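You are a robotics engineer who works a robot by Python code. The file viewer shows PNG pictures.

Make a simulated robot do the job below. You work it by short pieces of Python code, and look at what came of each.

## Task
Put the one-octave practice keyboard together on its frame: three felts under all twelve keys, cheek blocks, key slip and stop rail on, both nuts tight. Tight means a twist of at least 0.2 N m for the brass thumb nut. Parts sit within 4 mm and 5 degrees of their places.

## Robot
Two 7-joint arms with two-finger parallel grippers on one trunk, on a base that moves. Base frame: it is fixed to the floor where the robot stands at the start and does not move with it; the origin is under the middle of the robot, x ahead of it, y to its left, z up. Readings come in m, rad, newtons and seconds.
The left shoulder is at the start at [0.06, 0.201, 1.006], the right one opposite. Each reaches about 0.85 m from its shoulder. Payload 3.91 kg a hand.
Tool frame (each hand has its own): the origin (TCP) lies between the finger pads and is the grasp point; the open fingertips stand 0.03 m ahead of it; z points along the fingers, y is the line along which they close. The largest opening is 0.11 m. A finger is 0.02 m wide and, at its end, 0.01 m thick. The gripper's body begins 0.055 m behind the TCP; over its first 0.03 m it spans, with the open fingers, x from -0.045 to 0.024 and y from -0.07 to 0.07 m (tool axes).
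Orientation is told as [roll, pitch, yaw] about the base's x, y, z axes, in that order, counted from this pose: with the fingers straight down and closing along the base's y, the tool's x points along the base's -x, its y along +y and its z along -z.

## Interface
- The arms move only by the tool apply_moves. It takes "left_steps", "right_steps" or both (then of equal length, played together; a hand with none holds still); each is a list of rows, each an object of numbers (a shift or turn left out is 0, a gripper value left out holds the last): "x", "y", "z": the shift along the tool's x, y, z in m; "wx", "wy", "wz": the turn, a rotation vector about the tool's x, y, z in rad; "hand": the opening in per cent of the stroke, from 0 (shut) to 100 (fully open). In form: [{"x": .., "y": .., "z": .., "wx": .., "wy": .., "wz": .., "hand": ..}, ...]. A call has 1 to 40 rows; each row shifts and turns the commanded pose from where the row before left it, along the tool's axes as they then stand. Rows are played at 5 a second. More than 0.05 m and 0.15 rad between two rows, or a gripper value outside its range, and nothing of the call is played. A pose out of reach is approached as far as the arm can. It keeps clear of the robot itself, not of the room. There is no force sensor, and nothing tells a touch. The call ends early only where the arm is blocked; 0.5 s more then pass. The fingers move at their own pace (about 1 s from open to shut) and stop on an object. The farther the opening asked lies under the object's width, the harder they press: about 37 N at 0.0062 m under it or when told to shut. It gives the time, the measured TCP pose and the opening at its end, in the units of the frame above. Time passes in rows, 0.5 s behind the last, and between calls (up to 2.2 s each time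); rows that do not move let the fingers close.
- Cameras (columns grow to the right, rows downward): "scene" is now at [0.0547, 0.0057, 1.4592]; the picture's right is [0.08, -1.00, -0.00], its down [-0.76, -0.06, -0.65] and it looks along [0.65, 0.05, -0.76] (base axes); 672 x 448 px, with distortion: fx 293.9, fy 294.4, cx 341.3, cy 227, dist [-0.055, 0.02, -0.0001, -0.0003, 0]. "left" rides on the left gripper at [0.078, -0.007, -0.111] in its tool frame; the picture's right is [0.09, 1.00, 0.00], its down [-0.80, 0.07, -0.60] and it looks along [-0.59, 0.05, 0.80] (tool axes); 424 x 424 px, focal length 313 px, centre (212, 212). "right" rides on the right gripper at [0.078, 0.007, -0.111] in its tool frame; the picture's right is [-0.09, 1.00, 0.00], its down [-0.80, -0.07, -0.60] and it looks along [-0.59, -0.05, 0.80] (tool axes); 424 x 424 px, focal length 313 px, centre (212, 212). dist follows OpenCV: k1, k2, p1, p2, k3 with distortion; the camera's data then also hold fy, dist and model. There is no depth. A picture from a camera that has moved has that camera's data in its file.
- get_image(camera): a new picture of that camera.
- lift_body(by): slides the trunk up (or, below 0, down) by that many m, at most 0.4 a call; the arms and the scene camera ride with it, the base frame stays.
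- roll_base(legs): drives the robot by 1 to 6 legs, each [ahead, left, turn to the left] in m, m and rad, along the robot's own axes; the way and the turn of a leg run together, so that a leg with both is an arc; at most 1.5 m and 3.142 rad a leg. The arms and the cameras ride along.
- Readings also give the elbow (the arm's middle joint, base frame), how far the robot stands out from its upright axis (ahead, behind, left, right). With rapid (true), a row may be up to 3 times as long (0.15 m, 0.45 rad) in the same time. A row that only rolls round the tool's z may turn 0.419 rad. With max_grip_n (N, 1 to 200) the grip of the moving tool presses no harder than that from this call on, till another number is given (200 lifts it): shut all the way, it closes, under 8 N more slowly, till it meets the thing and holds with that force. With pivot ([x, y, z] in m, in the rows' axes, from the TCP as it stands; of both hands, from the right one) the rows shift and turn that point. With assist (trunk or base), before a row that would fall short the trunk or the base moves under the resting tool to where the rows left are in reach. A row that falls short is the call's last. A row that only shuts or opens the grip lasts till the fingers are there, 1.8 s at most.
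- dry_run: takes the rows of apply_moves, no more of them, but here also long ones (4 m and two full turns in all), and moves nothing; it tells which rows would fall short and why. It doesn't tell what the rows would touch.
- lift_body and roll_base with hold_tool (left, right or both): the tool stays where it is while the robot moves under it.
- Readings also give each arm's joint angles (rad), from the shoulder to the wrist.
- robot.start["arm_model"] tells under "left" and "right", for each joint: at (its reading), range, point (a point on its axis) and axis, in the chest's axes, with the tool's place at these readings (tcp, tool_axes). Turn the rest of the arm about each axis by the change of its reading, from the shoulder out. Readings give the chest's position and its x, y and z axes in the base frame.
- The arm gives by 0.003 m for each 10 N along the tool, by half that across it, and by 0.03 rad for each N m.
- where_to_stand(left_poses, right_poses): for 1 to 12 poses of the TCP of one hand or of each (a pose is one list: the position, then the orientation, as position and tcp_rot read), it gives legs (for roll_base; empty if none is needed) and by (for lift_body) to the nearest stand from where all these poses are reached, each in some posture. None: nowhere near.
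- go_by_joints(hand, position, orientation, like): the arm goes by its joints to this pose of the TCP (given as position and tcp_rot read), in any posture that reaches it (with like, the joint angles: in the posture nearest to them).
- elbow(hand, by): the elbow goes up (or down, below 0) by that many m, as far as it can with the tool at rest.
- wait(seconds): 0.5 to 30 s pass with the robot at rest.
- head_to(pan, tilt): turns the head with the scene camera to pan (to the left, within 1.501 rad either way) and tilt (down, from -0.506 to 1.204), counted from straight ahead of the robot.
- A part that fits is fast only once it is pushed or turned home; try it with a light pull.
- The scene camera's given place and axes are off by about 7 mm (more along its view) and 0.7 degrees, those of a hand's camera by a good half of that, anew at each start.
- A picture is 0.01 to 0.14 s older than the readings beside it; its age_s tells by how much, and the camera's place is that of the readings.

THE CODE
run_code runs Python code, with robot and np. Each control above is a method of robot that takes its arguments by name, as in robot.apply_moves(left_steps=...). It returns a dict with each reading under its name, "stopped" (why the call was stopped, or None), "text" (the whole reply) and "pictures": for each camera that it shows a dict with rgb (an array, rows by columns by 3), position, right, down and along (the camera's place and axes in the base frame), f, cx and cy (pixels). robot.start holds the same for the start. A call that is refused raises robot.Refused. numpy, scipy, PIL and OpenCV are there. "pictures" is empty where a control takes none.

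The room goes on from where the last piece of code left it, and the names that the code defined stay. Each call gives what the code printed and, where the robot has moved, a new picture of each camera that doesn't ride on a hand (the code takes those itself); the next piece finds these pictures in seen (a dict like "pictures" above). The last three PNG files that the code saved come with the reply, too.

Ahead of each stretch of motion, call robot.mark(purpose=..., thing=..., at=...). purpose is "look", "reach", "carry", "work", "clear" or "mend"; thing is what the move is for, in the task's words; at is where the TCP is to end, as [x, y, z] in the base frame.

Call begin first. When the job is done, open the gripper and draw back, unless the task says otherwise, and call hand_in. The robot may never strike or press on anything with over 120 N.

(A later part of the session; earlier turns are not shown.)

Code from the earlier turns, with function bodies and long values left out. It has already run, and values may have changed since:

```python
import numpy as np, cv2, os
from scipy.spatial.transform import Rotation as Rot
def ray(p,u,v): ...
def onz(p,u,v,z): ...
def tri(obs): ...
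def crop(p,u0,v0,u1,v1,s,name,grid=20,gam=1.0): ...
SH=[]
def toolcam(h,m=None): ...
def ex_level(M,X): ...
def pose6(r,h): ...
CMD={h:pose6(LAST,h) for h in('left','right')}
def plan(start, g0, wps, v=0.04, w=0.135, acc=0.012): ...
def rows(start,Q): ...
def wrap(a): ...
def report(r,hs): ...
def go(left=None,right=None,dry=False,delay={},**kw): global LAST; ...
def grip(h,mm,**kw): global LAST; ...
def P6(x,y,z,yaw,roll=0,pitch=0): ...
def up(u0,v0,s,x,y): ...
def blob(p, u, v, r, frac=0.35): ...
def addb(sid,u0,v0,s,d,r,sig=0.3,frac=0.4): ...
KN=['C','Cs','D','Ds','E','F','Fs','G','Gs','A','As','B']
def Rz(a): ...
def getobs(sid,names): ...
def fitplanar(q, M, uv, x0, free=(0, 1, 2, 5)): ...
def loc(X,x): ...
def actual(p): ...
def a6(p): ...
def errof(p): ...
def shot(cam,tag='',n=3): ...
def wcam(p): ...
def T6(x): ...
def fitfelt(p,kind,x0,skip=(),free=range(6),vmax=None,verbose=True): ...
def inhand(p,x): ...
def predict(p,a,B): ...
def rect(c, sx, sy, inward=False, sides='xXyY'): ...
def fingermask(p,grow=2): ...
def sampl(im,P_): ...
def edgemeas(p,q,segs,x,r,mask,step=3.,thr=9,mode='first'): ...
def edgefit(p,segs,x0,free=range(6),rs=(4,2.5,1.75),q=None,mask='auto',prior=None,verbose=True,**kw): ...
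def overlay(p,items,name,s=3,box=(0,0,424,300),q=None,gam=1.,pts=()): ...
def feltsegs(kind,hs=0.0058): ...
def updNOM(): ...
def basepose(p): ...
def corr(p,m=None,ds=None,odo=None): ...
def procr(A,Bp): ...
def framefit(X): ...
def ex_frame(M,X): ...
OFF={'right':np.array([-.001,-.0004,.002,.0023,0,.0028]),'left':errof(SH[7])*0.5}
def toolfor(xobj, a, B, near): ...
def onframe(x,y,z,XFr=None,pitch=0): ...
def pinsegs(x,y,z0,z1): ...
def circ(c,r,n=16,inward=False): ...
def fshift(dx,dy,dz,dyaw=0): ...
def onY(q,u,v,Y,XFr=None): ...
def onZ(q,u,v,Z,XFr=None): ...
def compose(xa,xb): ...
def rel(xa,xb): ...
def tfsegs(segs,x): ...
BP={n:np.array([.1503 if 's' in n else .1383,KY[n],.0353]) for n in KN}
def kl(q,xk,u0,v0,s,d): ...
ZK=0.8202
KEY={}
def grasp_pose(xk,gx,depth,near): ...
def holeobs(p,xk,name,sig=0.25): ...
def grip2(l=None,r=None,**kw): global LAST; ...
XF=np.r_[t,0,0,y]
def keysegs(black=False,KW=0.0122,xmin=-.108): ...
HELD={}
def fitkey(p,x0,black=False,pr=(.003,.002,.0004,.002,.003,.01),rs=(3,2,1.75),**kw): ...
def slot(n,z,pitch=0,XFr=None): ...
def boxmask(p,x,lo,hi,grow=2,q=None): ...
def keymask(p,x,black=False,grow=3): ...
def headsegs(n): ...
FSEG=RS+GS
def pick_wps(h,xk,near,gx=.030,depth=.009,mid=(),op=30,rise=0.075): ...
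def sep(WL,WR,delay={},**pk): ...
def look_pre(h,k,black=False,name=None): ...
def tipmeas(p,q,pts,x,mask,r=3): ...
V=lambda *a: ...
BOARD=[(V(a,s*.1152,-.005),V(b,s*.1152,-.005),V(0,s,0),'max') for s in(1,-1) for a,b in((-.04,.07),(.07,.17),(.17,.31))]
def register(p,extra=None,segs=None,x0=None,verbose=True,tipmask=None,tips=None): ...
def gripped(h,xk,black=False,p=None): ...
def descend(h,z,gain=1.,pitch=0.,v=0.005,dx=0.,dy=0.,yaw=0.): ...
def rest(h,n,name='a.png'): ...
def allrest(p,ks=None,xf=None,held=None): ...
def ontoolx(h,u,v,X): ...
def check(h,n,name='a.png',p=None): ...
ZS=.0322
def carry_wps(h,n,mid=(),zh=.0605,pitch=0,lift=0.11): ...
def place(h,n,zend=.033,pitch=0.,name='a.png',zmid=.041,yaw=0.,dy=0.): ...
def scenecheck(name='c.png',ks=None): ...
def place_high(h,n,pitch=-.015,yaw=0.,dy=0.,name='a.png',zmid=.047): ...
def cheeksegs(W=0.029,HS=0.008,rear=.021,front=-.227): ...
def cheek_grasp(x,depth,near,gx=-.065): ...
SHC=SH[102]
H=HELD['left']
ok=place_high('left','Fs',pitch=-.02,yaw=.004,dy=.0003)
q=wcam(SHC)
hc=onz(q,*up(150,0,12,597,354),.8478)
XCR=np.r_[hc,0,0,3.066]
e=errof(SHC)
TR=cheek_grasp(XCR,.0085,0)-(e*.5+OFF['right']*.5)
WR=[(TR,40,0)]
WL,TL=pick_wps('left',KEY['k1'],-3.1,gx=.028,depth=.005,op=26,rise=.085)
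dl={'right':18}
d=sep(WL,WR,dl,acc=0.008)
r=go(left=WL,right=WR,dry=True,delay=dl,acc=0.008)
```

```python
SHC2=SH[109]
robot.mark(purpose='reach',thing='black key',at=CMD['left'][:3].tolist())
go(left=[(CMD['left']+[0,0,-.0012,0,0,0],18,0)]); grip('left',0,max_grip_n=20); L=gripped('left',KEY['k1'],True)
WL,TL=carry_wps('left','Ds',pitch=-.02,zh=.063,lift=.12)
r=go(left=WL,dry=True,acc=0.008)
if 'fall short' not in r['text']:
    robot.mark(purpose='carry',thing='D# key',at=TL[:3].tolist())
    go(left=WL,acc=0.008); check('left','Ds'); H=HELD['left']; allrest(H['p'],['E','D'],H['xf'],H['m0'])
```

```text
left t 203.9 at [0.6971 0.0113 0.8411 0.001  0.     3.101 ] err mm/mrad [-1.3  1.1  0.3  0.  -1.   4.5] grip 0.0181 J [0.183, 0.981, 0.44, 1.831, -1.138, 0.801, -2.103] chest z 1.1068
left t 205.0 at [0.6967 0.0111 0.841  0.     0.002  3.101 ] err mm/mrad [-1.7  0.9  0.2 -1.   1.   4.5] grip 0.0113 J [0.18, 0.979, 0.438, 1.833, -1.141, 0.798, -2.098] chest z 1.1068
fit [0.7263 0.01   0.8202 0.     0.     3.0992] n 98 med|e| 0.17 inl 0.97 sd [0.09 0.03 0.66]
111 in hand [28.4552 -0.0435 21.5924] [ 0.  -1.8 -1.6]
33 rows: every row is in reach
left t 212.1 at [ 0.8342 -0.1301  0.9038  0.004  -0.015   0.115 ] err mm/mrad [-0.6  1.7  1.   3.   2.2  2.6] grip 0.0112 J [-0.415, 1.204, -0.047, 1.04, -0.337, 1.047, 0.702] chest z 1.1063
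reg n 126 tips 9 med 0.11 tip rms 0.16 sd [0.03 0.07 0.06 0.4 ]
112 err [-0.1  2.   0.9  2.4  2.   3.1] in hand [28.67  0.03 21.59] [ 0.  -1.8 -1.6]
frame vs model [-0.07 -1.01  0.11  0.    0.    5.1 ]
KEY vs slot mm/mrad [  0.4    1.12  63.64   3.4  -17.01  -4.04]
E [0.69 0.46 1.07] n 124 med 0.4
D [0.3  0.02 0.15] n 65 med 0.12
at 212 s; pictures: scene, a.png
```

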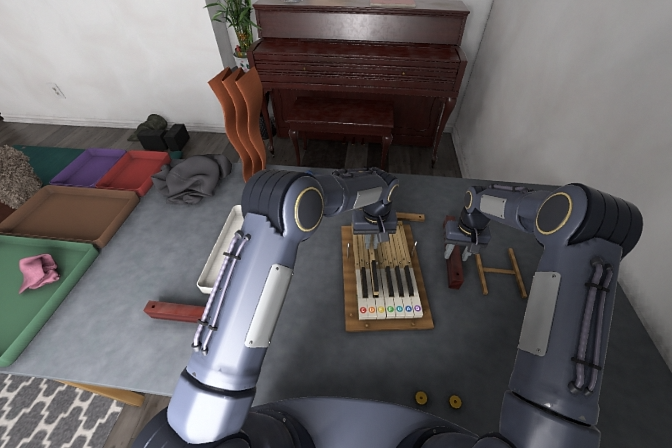

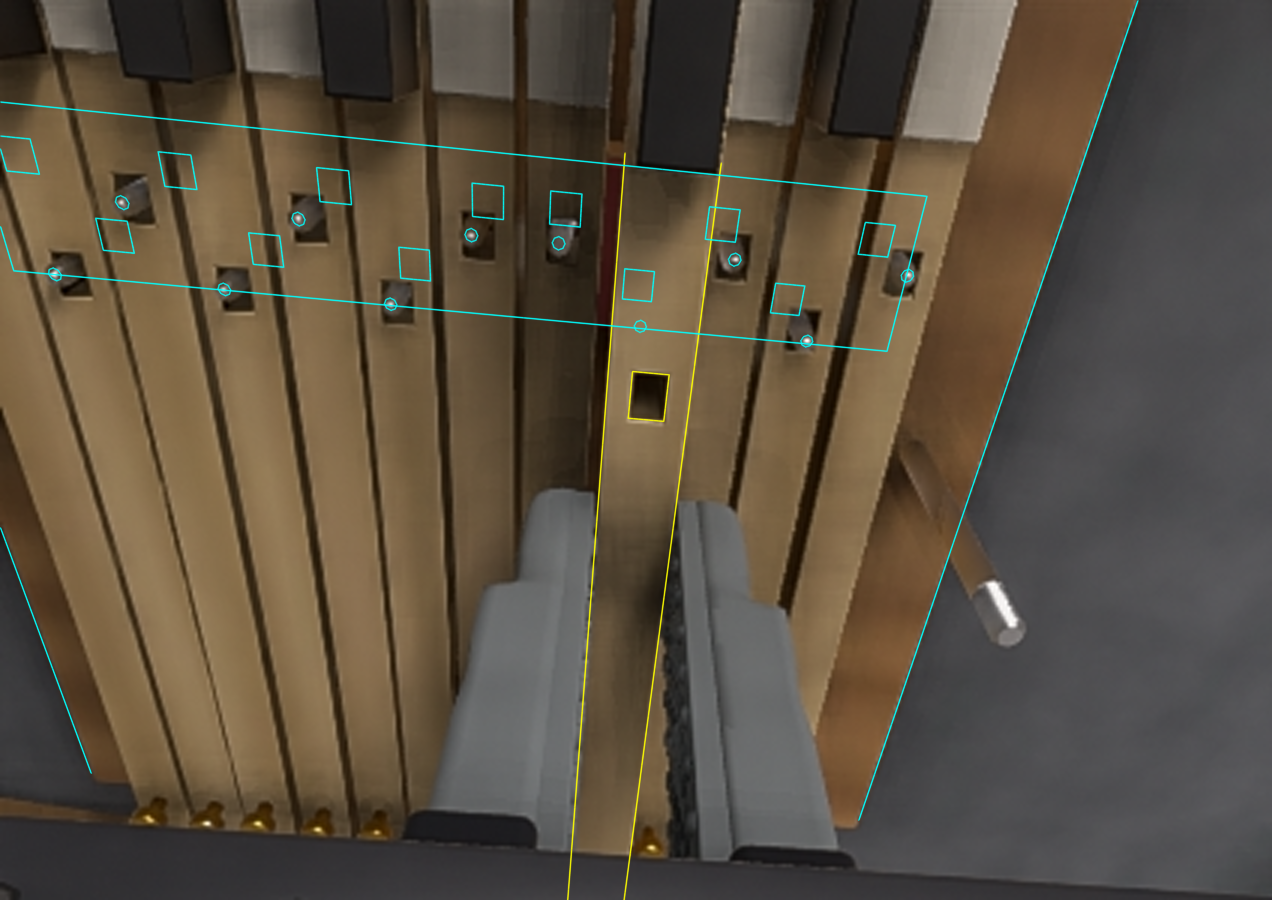

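```python
ok=place_high('left','Ds',pitch=-.02,yaw=.0,dy=.0001)
r=HELD['left']['r']
if ok and abs(r[1]-.102*r[5])<.0012:
    robot.mark(purpose='clear',thing='D# key (left hand lets go); right hand grips the cheek block',at=CMD['left'][:3].tolist())
    grip2(17,0,max_grip_n=200); p=rest('left','Ds','b.png')
scenecheck();
```

```text
left t 213.5 at [ 0.8355 -0.1311  0.8875 -0.003  -0.023   0.12  ] err mm/mrad [ 0.9  1.3  1.3 -2.3 -4.3  4.8] grip 0.0112 J [-0.408, 1.227, -0.052, 1.047, -0.339, 1.004, 0.709] chest z 1.1063
reg n 96 tips 8 med 0.14 tip rms 0.28 sd [0.04 0.08 0.07 0.47]
113 err [ 0.3  1.7  1.2 -3.3 -3.2  3.9] in hand [28.66 -0.   21.59] [ 0.  -1.8 -0.4]
frame vs model [-0.14 -1.1  -0.13  0.    0.    1.  ]
KEY vs slot mm/mrad [  0.45   0.63  47.42  -3.95 -23.65   4.9 ]
left t 214.7 at [ 0.8354 -0.132   0.8799 -0.001  -0.021   0.116 ] err mm/mrad [ 1.   1.   3.1 -2.4 -4.2  4.5] grip 0.0112 J [-0.407, 1.246, -0.054, 1.044, -0.339, 0.991, 0.71] chest z 1.1064
reg n 97 tips 9 med 0.11 tip rms 0.23 sd [0.03 0.07 0.06 0.41]
114 err [ 0.9  2.5  2.  -3.6 -3.6  5.4] in hand [28.75  0.05 21.59] [ 0.  -1.8 -0. ]
frame vs model [ 0.94  0.47  0.71  0.    0.   -0.82]
KEY vs slot mm/mrad [ -0.41  -0.36  38.09  -2.21 -22.15   4.92]
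wanted z 0.038107628249292105
left t 215.4 at [ 0.8352 -0.1319  0.8799 -0.001  -0.019   0.116 ] err mm/mrad [ 0.8  1.1  3.1 -2.4 -2.2  4.5] grip 0.0174 J [-0.407, 1.246, -0.054, 1.042, -0.339, 0.995, 0.709] chest z 1.1064
right t 215.4 at [ 0.8441 -0.3837  0.8658 -0.001  -0.001  -0.074 ] err mm/mrad [-1.3 -0.3  1.8 -2.2 -2.3  3.3] grip 0.0296 J [0.086, 1.012, -0.127, 1.197, -0.305, 0.902, 0.105] chest z 1.1064
115 REST vs slot [-0.44  0.27 32.2   0.    0.   -2.82]
at 215 s; pictures: scene, a.png, b.png, c.png
```

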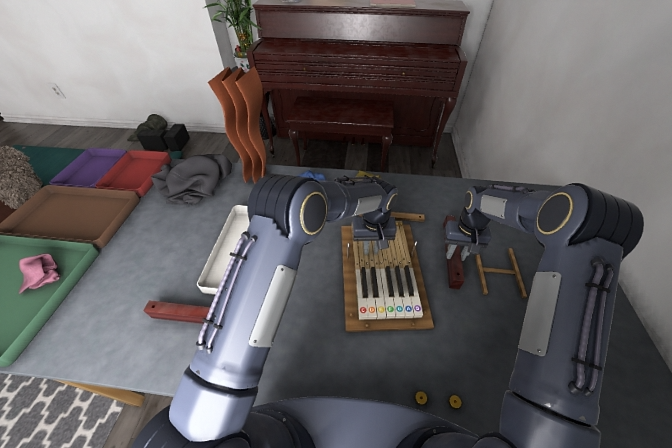

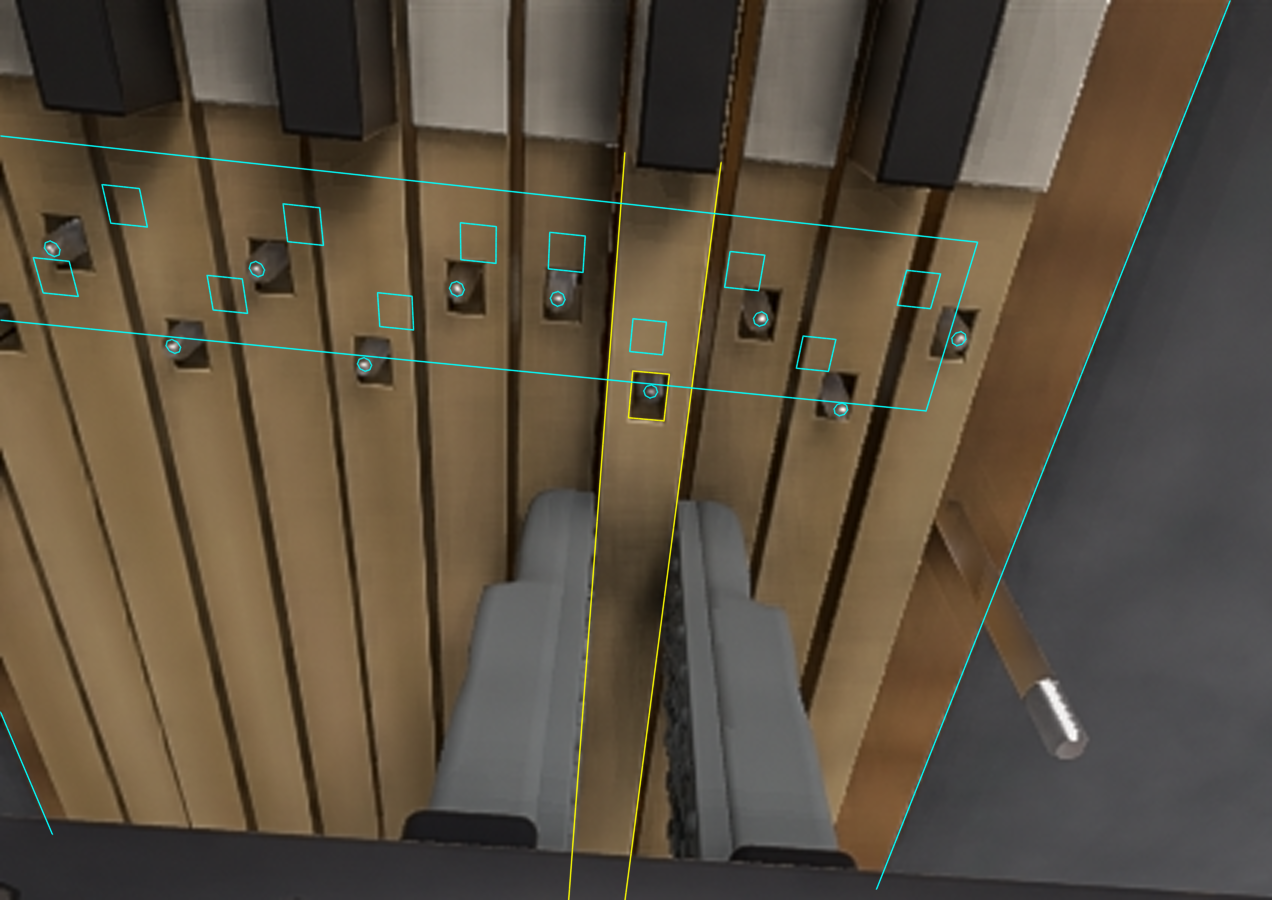

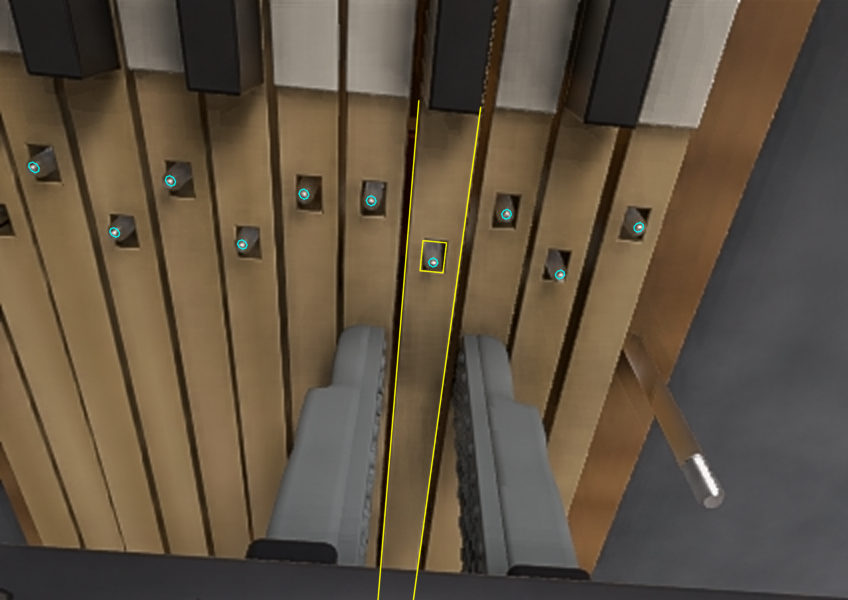

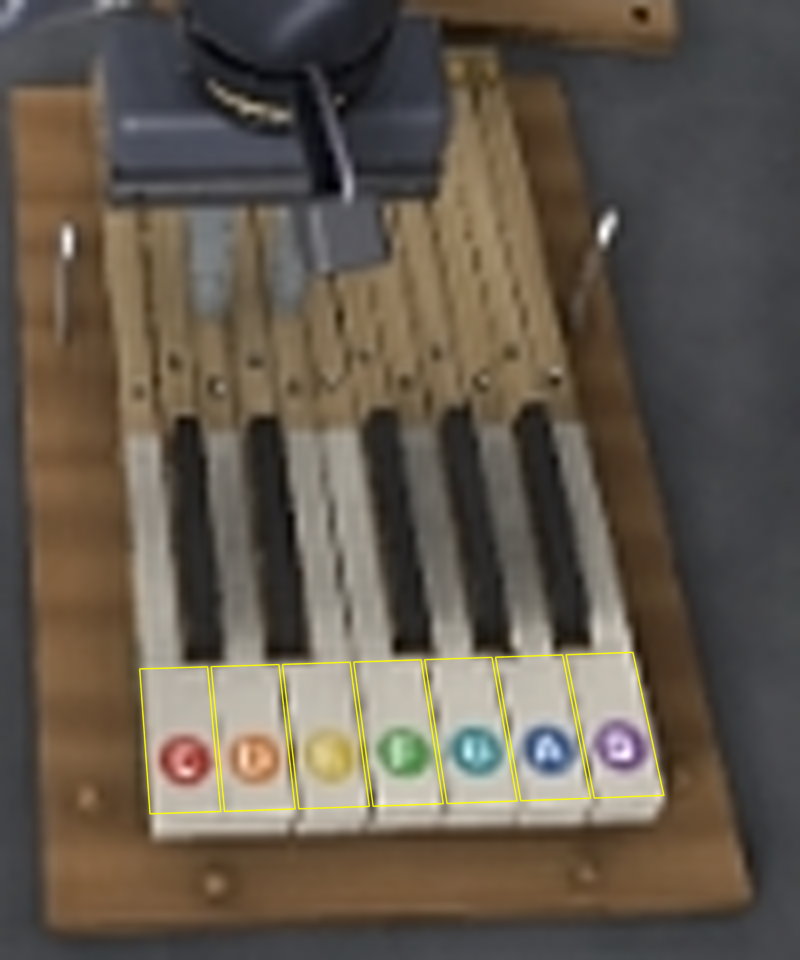

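```python
def allkeymask(p,xf=None):
    m=np.zeros((424,424),bool)
    for k in KN: m|=keymask(p,slot(k,ZS,XFr=xf),'s' in k,4)
    return m
def camframe(p,xf):
    q=wcam(p); t,R=T6(xf); q=dict(q); q.update(position=R.T@(q['position']-t),right=R.T@q['right'],down=R.T@q['down'],along=R.T@q['along']); return q
ST={'R':{103:(70,585),27:(144,641),30:(90,719),31:(55,755),63:(357,690),65:(317,797),79:(266,620),81:(224,714),96:(428,612),98:(394,698)},
    'L':{103:(1238,672),112:(1010,633),114:(1070,745),88:(843,630),91:(878,737),70:(1074,690),56:(1172,745),48:(947,648),50:(1005,756)}}
STUD={}
for s_,d_ in ST.items():
    ob=[]
    for sid,xy in d_.items():
        p=SH[sid]; hm=np.zeros((424,424),bool); hm[:,190:250]=True; hm[:,170:190]|=(p['cam']=='right')
        xf=register(p,allkeymask(p)|hm,tipmask=hm,verbose=False); ob.append((camframe(p,xf),)+up(0,0,3,*xy))
    X,res_=tri(ob); STUD[s_]=X; print(s_,X*1000,np.array(res_)*1000)
Rr=shot('right'); print(Rr['id'])
CS=cheeksegs(.030)
x,_=edgefit(Rr,CS[4:],np.r_[XCR[:2],.847,0,0,XCR[5]],free=(1,5),rs=(4,2,1.75)); print(inhand(Rr,x))
crop(Rr,150,0,250,60,12,'a.png',grid=10,gam=.6)
```

```text
R [186.6964 -98.8946  64.3371] [0.6 0.4 0.1 0.1 0.2 0.3 0.5 0.2 0.2 0. ]
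L [186.8222  98.9768  64.5588] [0.2 0.1 0.2 0.  0.5 0.4 0.  0.4 0.7]
117
fit [ 0.7784 -0.3794  0.847   0.      0.      3.069 ] n 139 med|e| 0.32 inl 0.66 sd [0.03 0.68]
(array([ 0.0655, -0.0007,  0.0193]), array([[ 1.    , -0.0019,  0.001 ],
       [-0.0019, -1.    , -0.0004],
       [ 0.001 ,  0.0004, -1.    ]]))
at 215 s; pictures: a.png
```

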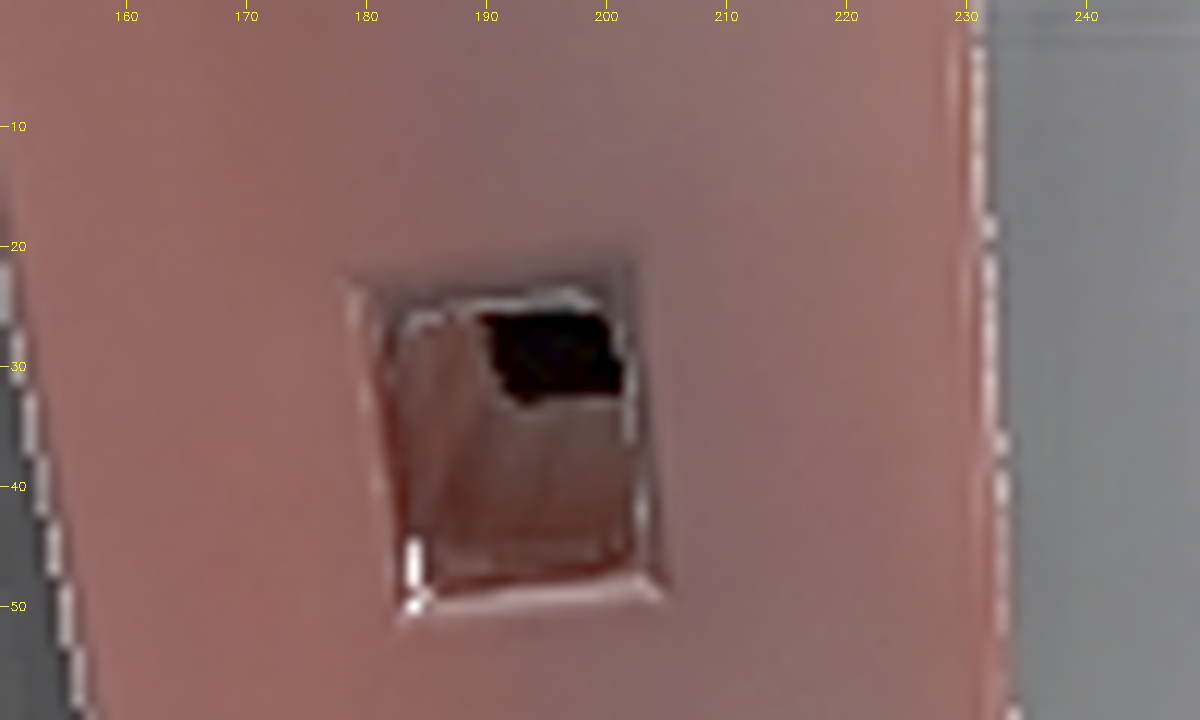

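```python
def ontoolz(h,u,v,Z):
    o,d=ray(toolcam(h),u,v); return o+d*(Z-o[2])/d[2]
a,B=inhand(Rr,x); a=ontoolz('right',*up(150,0,12,511,442),a[2]); print(a*1000)
B=B@Rot.from_rotvec([0,0,0]).as_matrix(); HELD['right']=dict(a=a,B=B,p0=Rr)
CH=0.047
def studpose(s,ztop,XFr=None): return onframe(.1868,.099 if s=='L' else -.099,ztop,XFr)
TR=toolfor(studpose('R',.0645+.005+CH),a,B,3.25)-OFF['right']; c=CMD['right']; print(TR)
WR=[(c+[0,0,.125,0,0,0],None,0.05),(TR+[0,0,.04,0,0,0],None,0.025),(TR,None,0)]
XCL=np.array([0.6116,0.4323,0.847,0,0,1.559])
TL=cheek_grasp(XCL,.0085,-1.5)-OFF['left']; c=CMD['left']
WL=[(c+[0,0,.075,0,0,0],None,0.03),(TL+[0,0,.08,0,0,0],44,0.04),(TL,44,0)]
dl={'right':1}; d=sep(WL,WR,dl,acc=0.007); r=go(left=WL,right=WR,dry=True,delay=dl,acc=0.007)
if 'fall short' not in r['text'] and d>0.2:
    robot.mark(purpose='carry',thing='right cheek block (right hand); left hand reaches for the left one',at=TR[:3].tolist())
    go(left=WL,right=WR,delay=dl,acc=0.007)
    L=shot('left'); print(L['id'],errof(L)); overlay(L,[(CS,XCL)],'l.png',s=2)
    Rr=shot('right'); print(Rr['id'],errof(Rr)); x=predict(Rr,a,B); print(rel(XF,x)*1000)
    overlay(Rr,[(CS,x),(BOARD+sum([circ(BP[k],0.001,8) for k in KN],[])+circ(STUD['R'],.003),XF)],'r.png'); crop(Rr,150,0,250,60,12,'a.png',grid=10,gam=.6)
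```

```text
[64.8546 -0.77   19.2913]
[ 0.7947 -0.2697  0.9512 -0.0004  0.002   3.2495]
least hand distance 0.251 row 0 of 35
35 rows: every row is in reach
left t 223.6 at [ 0.6098  0.3673  0.8653  0.009  -0.004  -1.582 ] err mm/mrad [-1.4  1.2 -0.   8.  -5.   2.6] grip 0.0434 J [0.843, 0.564, 0.136, 1.82, -0.595, 0.6, -1.845] chest z 1.1053
right t 223.6 at [ 0.7912 -0.268   0.9543  0.001   0.004  -3.029 ] err mm/mrad [-3.5  1.7  3.1  1.4  2.   4.7] grip 0.0291 J [0.215, 0.857, 0.522, 1.471, -0.838, 1.119, -2.63] chest z 1.1053
118 [-0.001   0.0012  0.0008  0.0059 -0.0042  0.003 ]
119 [-0.0039  0.0015  0.0039  0.0008  0.003   0.0044]
[184.4419 -98.1626 118.2834  -0.8339  -4.0258   1.4322]
at 224 s; pictures: scene, l.png, r.png, a.png
```

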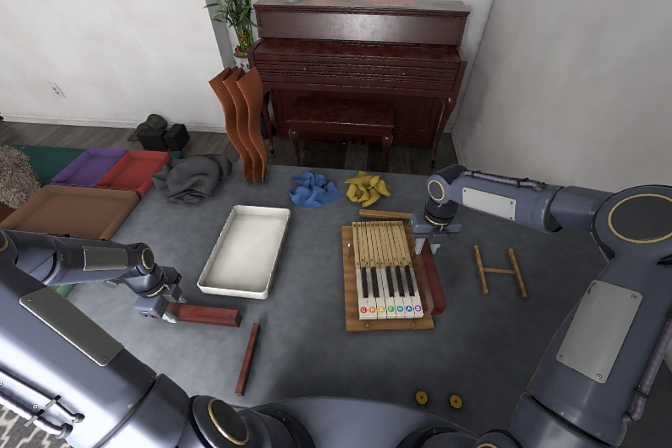

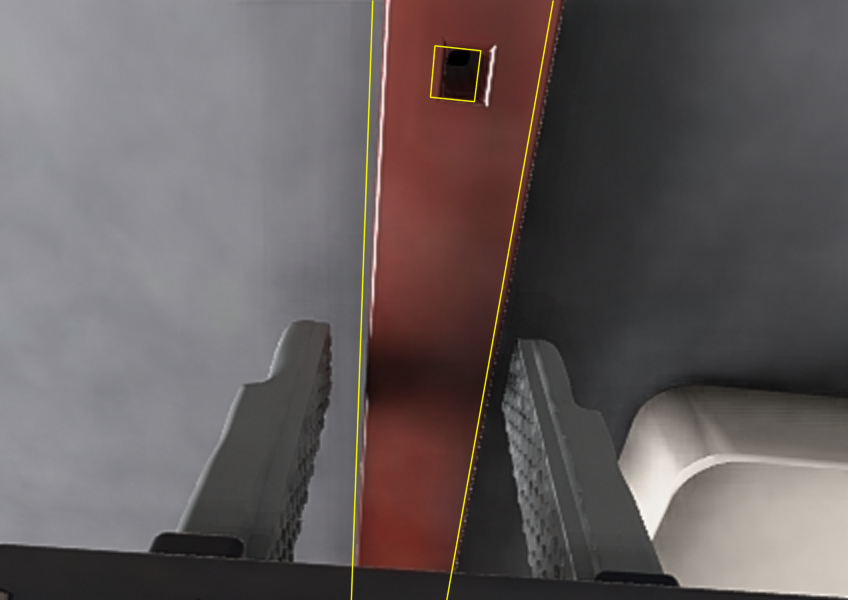

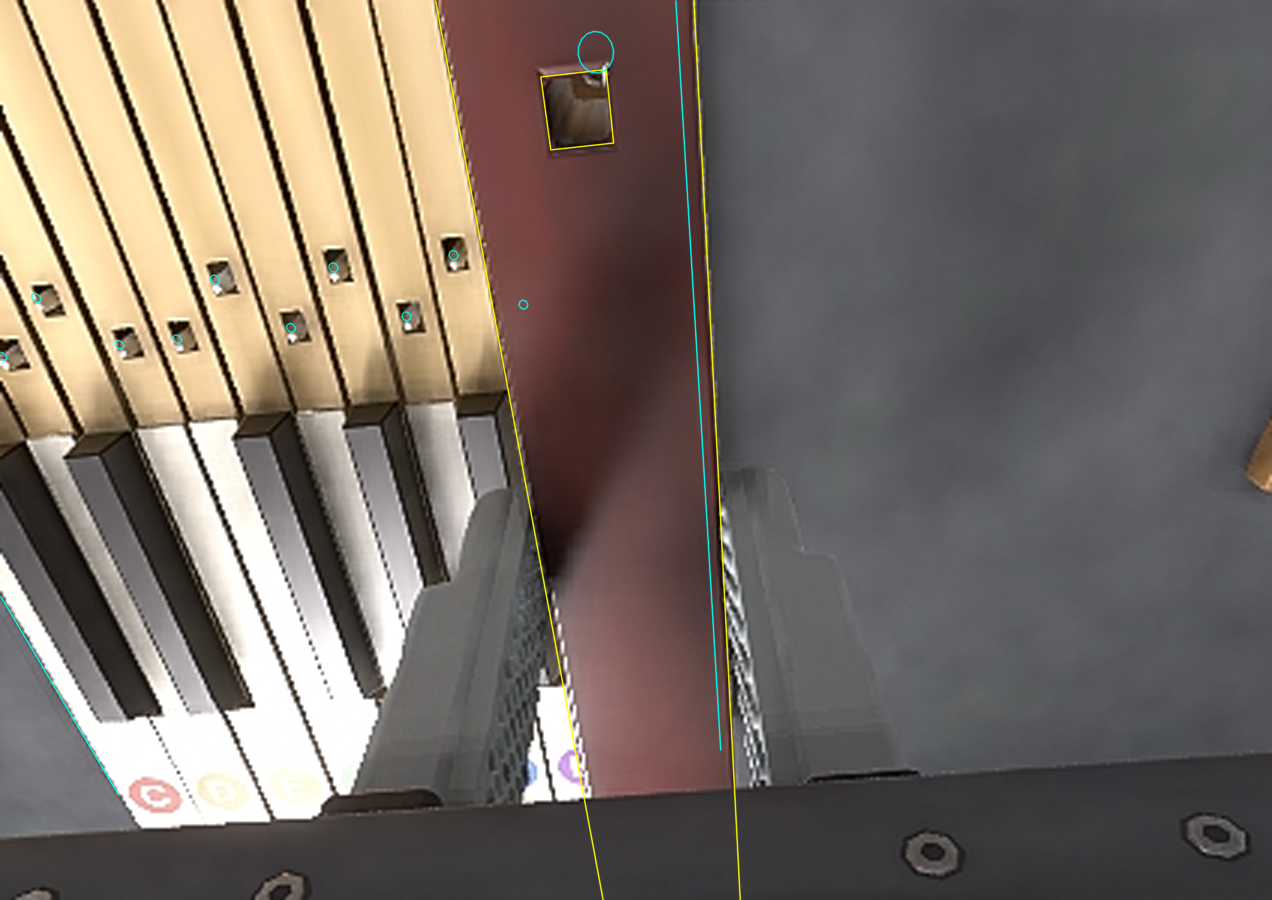

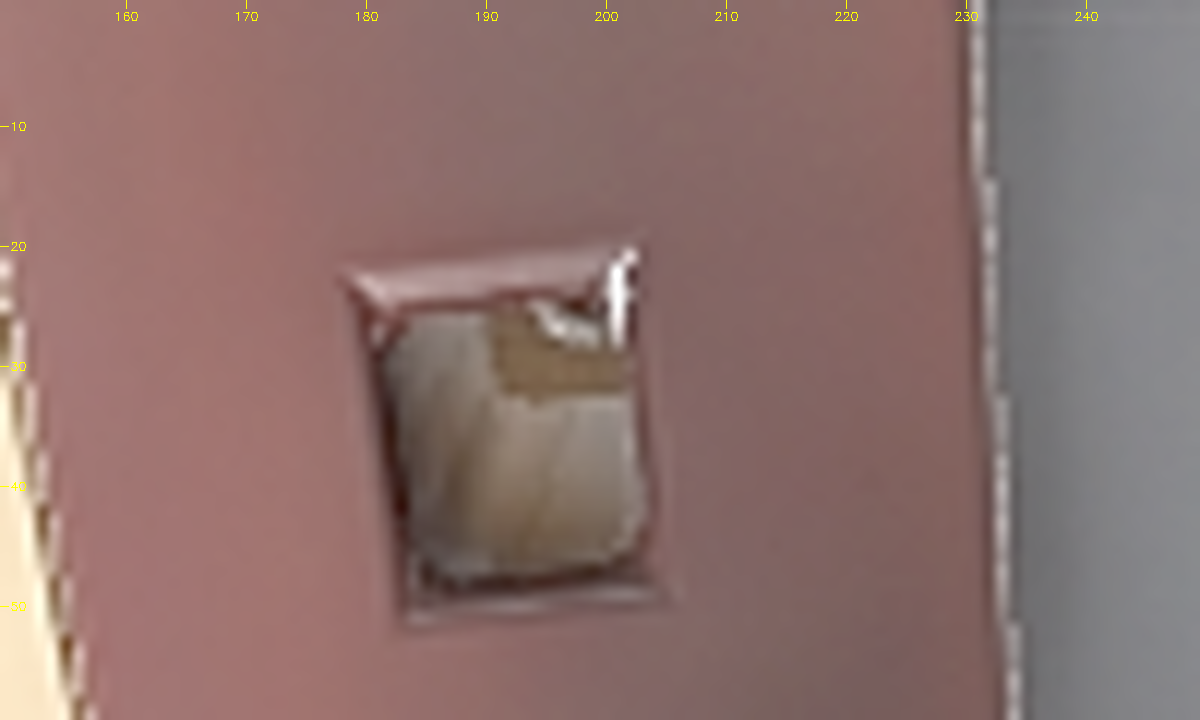

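```python
import inspect
Rr=shot('right')
a,B=HELD['right']['a'],HELD['right']['B']
xb=predict(Rr,a,B)
print('block',xb, 'rel',rel(XF,xb) if True else None)
bm=boxmask(Rr,xb,(-.228,-.016,-.047),(.022,.016,0),grow=3)
km=allkeymask(Rr)
xf=register(Rr,km|bm,tipmask=bm)
print(xf, xf-XF)
overlay(Rr,[(CS,xb),(FSEG+BOARD,xf)],'o.png',s=3,box=(0,0,424,300))
crop(Rr,0,0,424,300,3,'c.png',gam=0.8)
```

```text
block [ 0.8552 -0.2602  0.9361 -0.0008 -0.004   0.1142] rel [ 0.1844 -0.0982  0.1183 -0.0008 -0.004   0.0014]
numpy/_core/fromnumeric.py:3860: RuntimeWarning: Mean of empty slice.
  return _methods._mean(a, axis=axis, dtype=dtype,
numpy/_core/_methods.py:144: RuntimeWarning: invalid value encountered in scalar divide
  ret = ret.dtype.type(ret / rcount)
reg n 0 tips 8 med nan tip rms 0.14 sd [0.09 0.19 0.26 0.98]
[ 0.6589 -0.1836  0.8185  0.      0.      0.1129] [-0.002  -0.0001  0.0006  0.      0.      0.0002]
at 224 s; pictures: o.png, c.png
```

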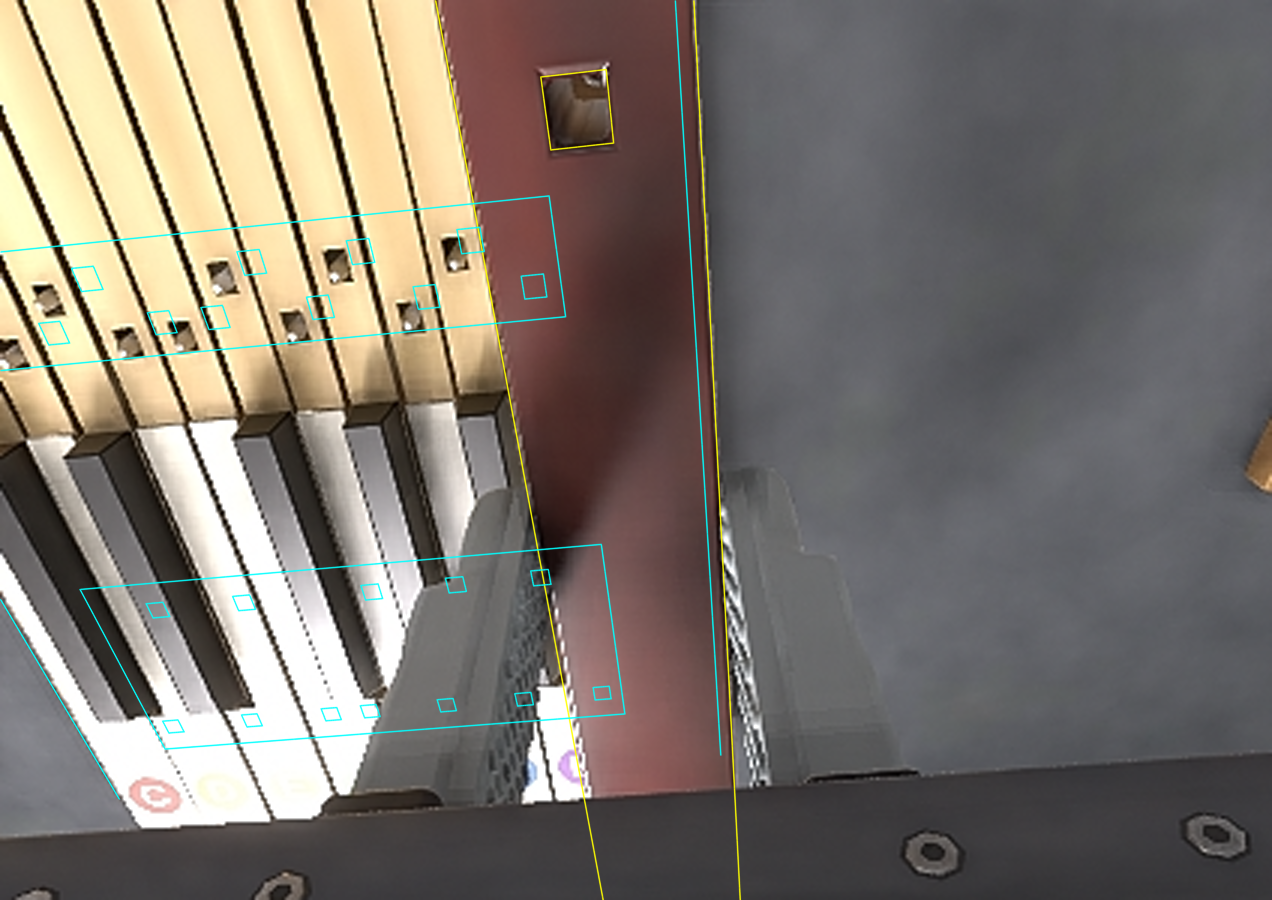

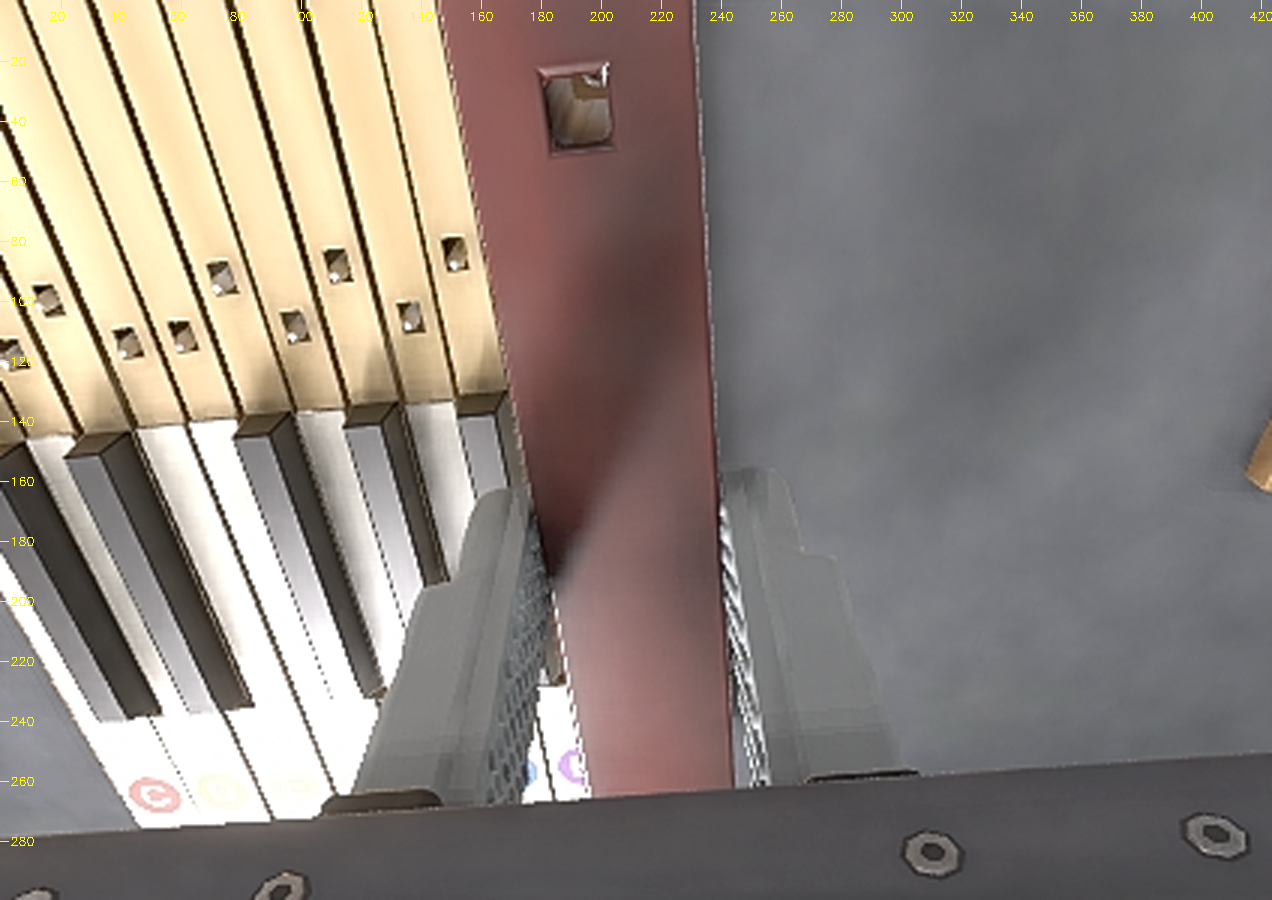

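```python
print(rel(xf,xb)*1000)
sgs=circ([.1868,-.099,.0645],.003)
hb=rect([0,0,-.047],.0073,.0073,True)+rect([0,0,0],.0073,.0073,True)
overlay(Rr,[(hb,xb),(sgs,xf)],'o.png',s=20,box=(170,10,220,60),gam=0.7)
crop(Rr,170,10,220,60,20,'c.png',grid=5,gam=0.6)
```

```text
[186.396  -98.2956 117.6684  -0.8339  -4.0258   1.274 ]
at 224 s; pictures: o.png, c.png
```

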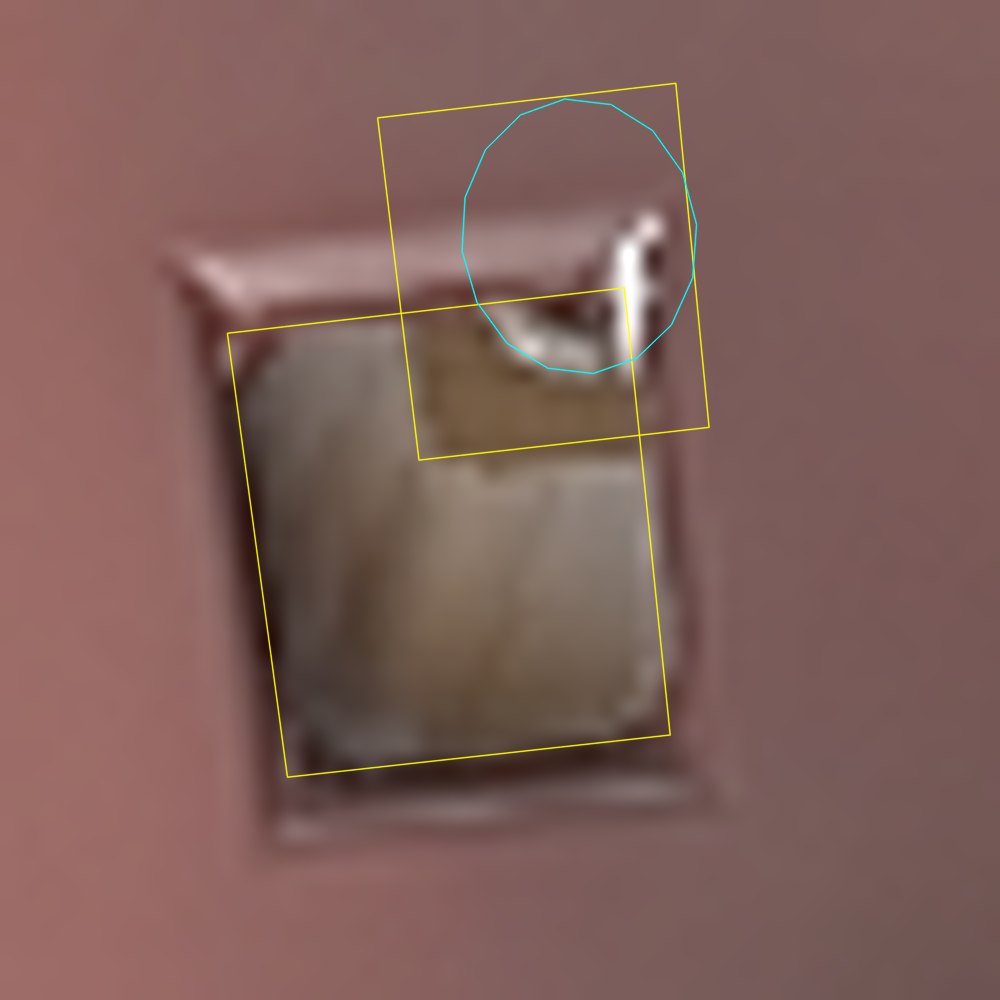

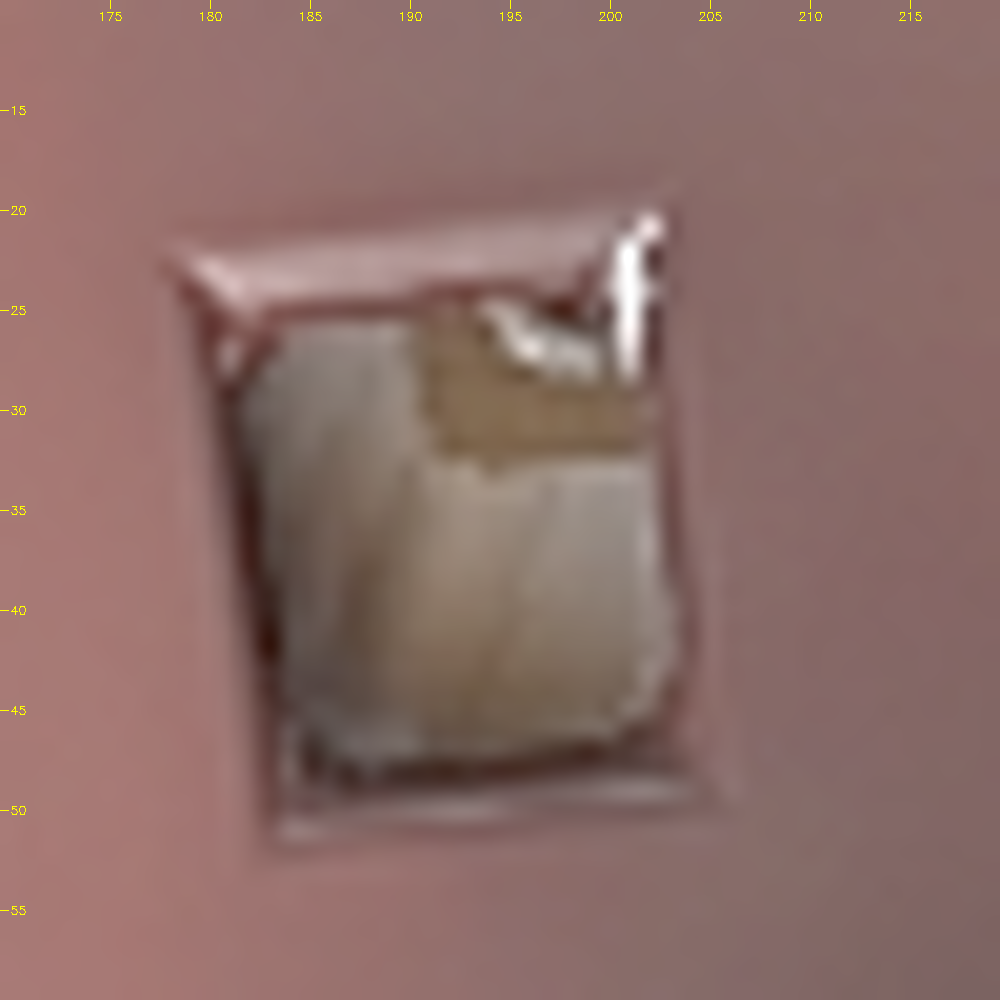

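```python
L=shot('left')
xl,_=edgefit(L,CS[4:],XCL,free=(0,5))
print(xl-XCL)
xl2,_=edgefit(L,CS,xl,free=(0,1,5))
print(xl2-XCL)
overlay(L,[(CS,xl2)],'o.png',s=3,box=(0,0,424,300))
print(inhand(L,xl2))
print(errof(L)*1000)
```

```text
fit [0.6136 0.4323 0.847  0.     0.     1.5538] n 192 med|e| 0.44 inl 0.54 sd [0.03 0.55]
[ 0.002   0.      0.      0.      0.     -0.0052]
fit [0.6137 0.4321 0.847  0.     0.     1.5536] n 224 med|e| 0.48 inl 0.51 sd [0.03 0.07 0.53]
[ 0.0021 -0.0002  0.      0.      0.     -0.0054]
(array([0.065 , 0.0026, 0.0189]), array([[ 1.    ,  0.0064, -0.0032],
       [ 0.0065, -1.    ,  0.0069],
       [-0.0032, -0.0069, -1.    ]]))
[-0.9588  1.1563  0.7694  5.9227 -4.2461  3.0427]
at 224 s; pictures: o.png
```

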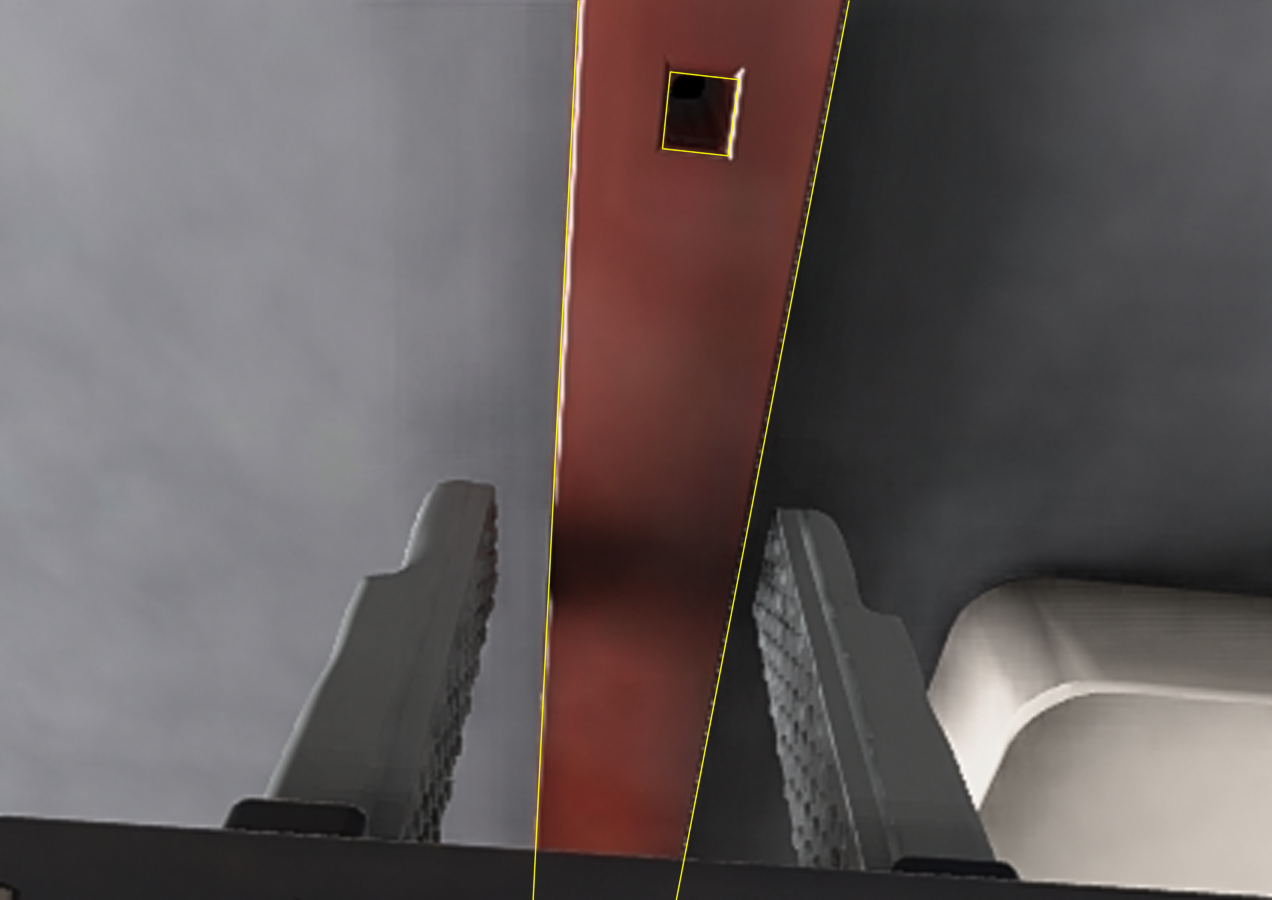

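```python
robot.mark(purpose='carry',thing='right cheek block',at=[0.7915,-0.2687,0.878])
g1=CMD['right']+fshift(.0004,-.0006,-.003)
g2=g1+fshift(0,0,-.011)
gl=CMD['left']+np.r_[.0020,0,0,0,0,-.004]
go(right=[(g1,None,.002),(g2,None,0)],left=[(gl,40,0)],v=0.006,acc=.003)
Rr=shot('right')
xb=predict(Rr,a,B)
bm=boxmask(Rr,xb,(-.228,-.016,-.047),(.022,.016,0),grow=3)
xf=register(Rr,allkeymask(Rr)|bm,tipmask=bm)
print(xf-XF, rel(xf,xb)*1000, errof(Rr)*1000)
overlay(Rr,[(CS,xb),(sgs,xf)],'o.png',s=3,box=(0,0,424,300))
overlay(Rr,[(hb,xb),(sgs,xf)],'c.png',s=16,box=(170,10,220,60),gam=0.7)
```

```text
left t 225.0 at [ 0.6115  0.3671  0.8649  0.005  -0.004  -1.582 ] err mm/mrad [-1.7  1.  -0.4  4.  -5.   6.6] grip 0.0402 J [0.838, 0.569, 0.136, 1.812, -0.595, 0.606, -1.841] chest z 1.1053
right t 225.0 at [ 0.792  -0.2699  0.9392 -0.001   0.007  -3.026 ] err mm/mrad [-3.1  0.4  2.  -0.6  5.   7.7] grip 0.0291 J [0.223, 0.88, 0.51, 1.477, -0.853, 1.087, -2.628] chest z 1.1053
reg n 0 tips 7 med nan tip rms 0.2 sd [0.12 0.23 0.32 1.15]
[-0.001  -0.0006 -0.0001  0.      0.      0.0011] [186.2784 -99.7018 102.673    1.4379  -5.9102   2.3035] [-3.2923  0.1388  2.0511 -1.4491  4.9074  6.4378]
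at 225 s; pictures: scene, o.png, c.png
```

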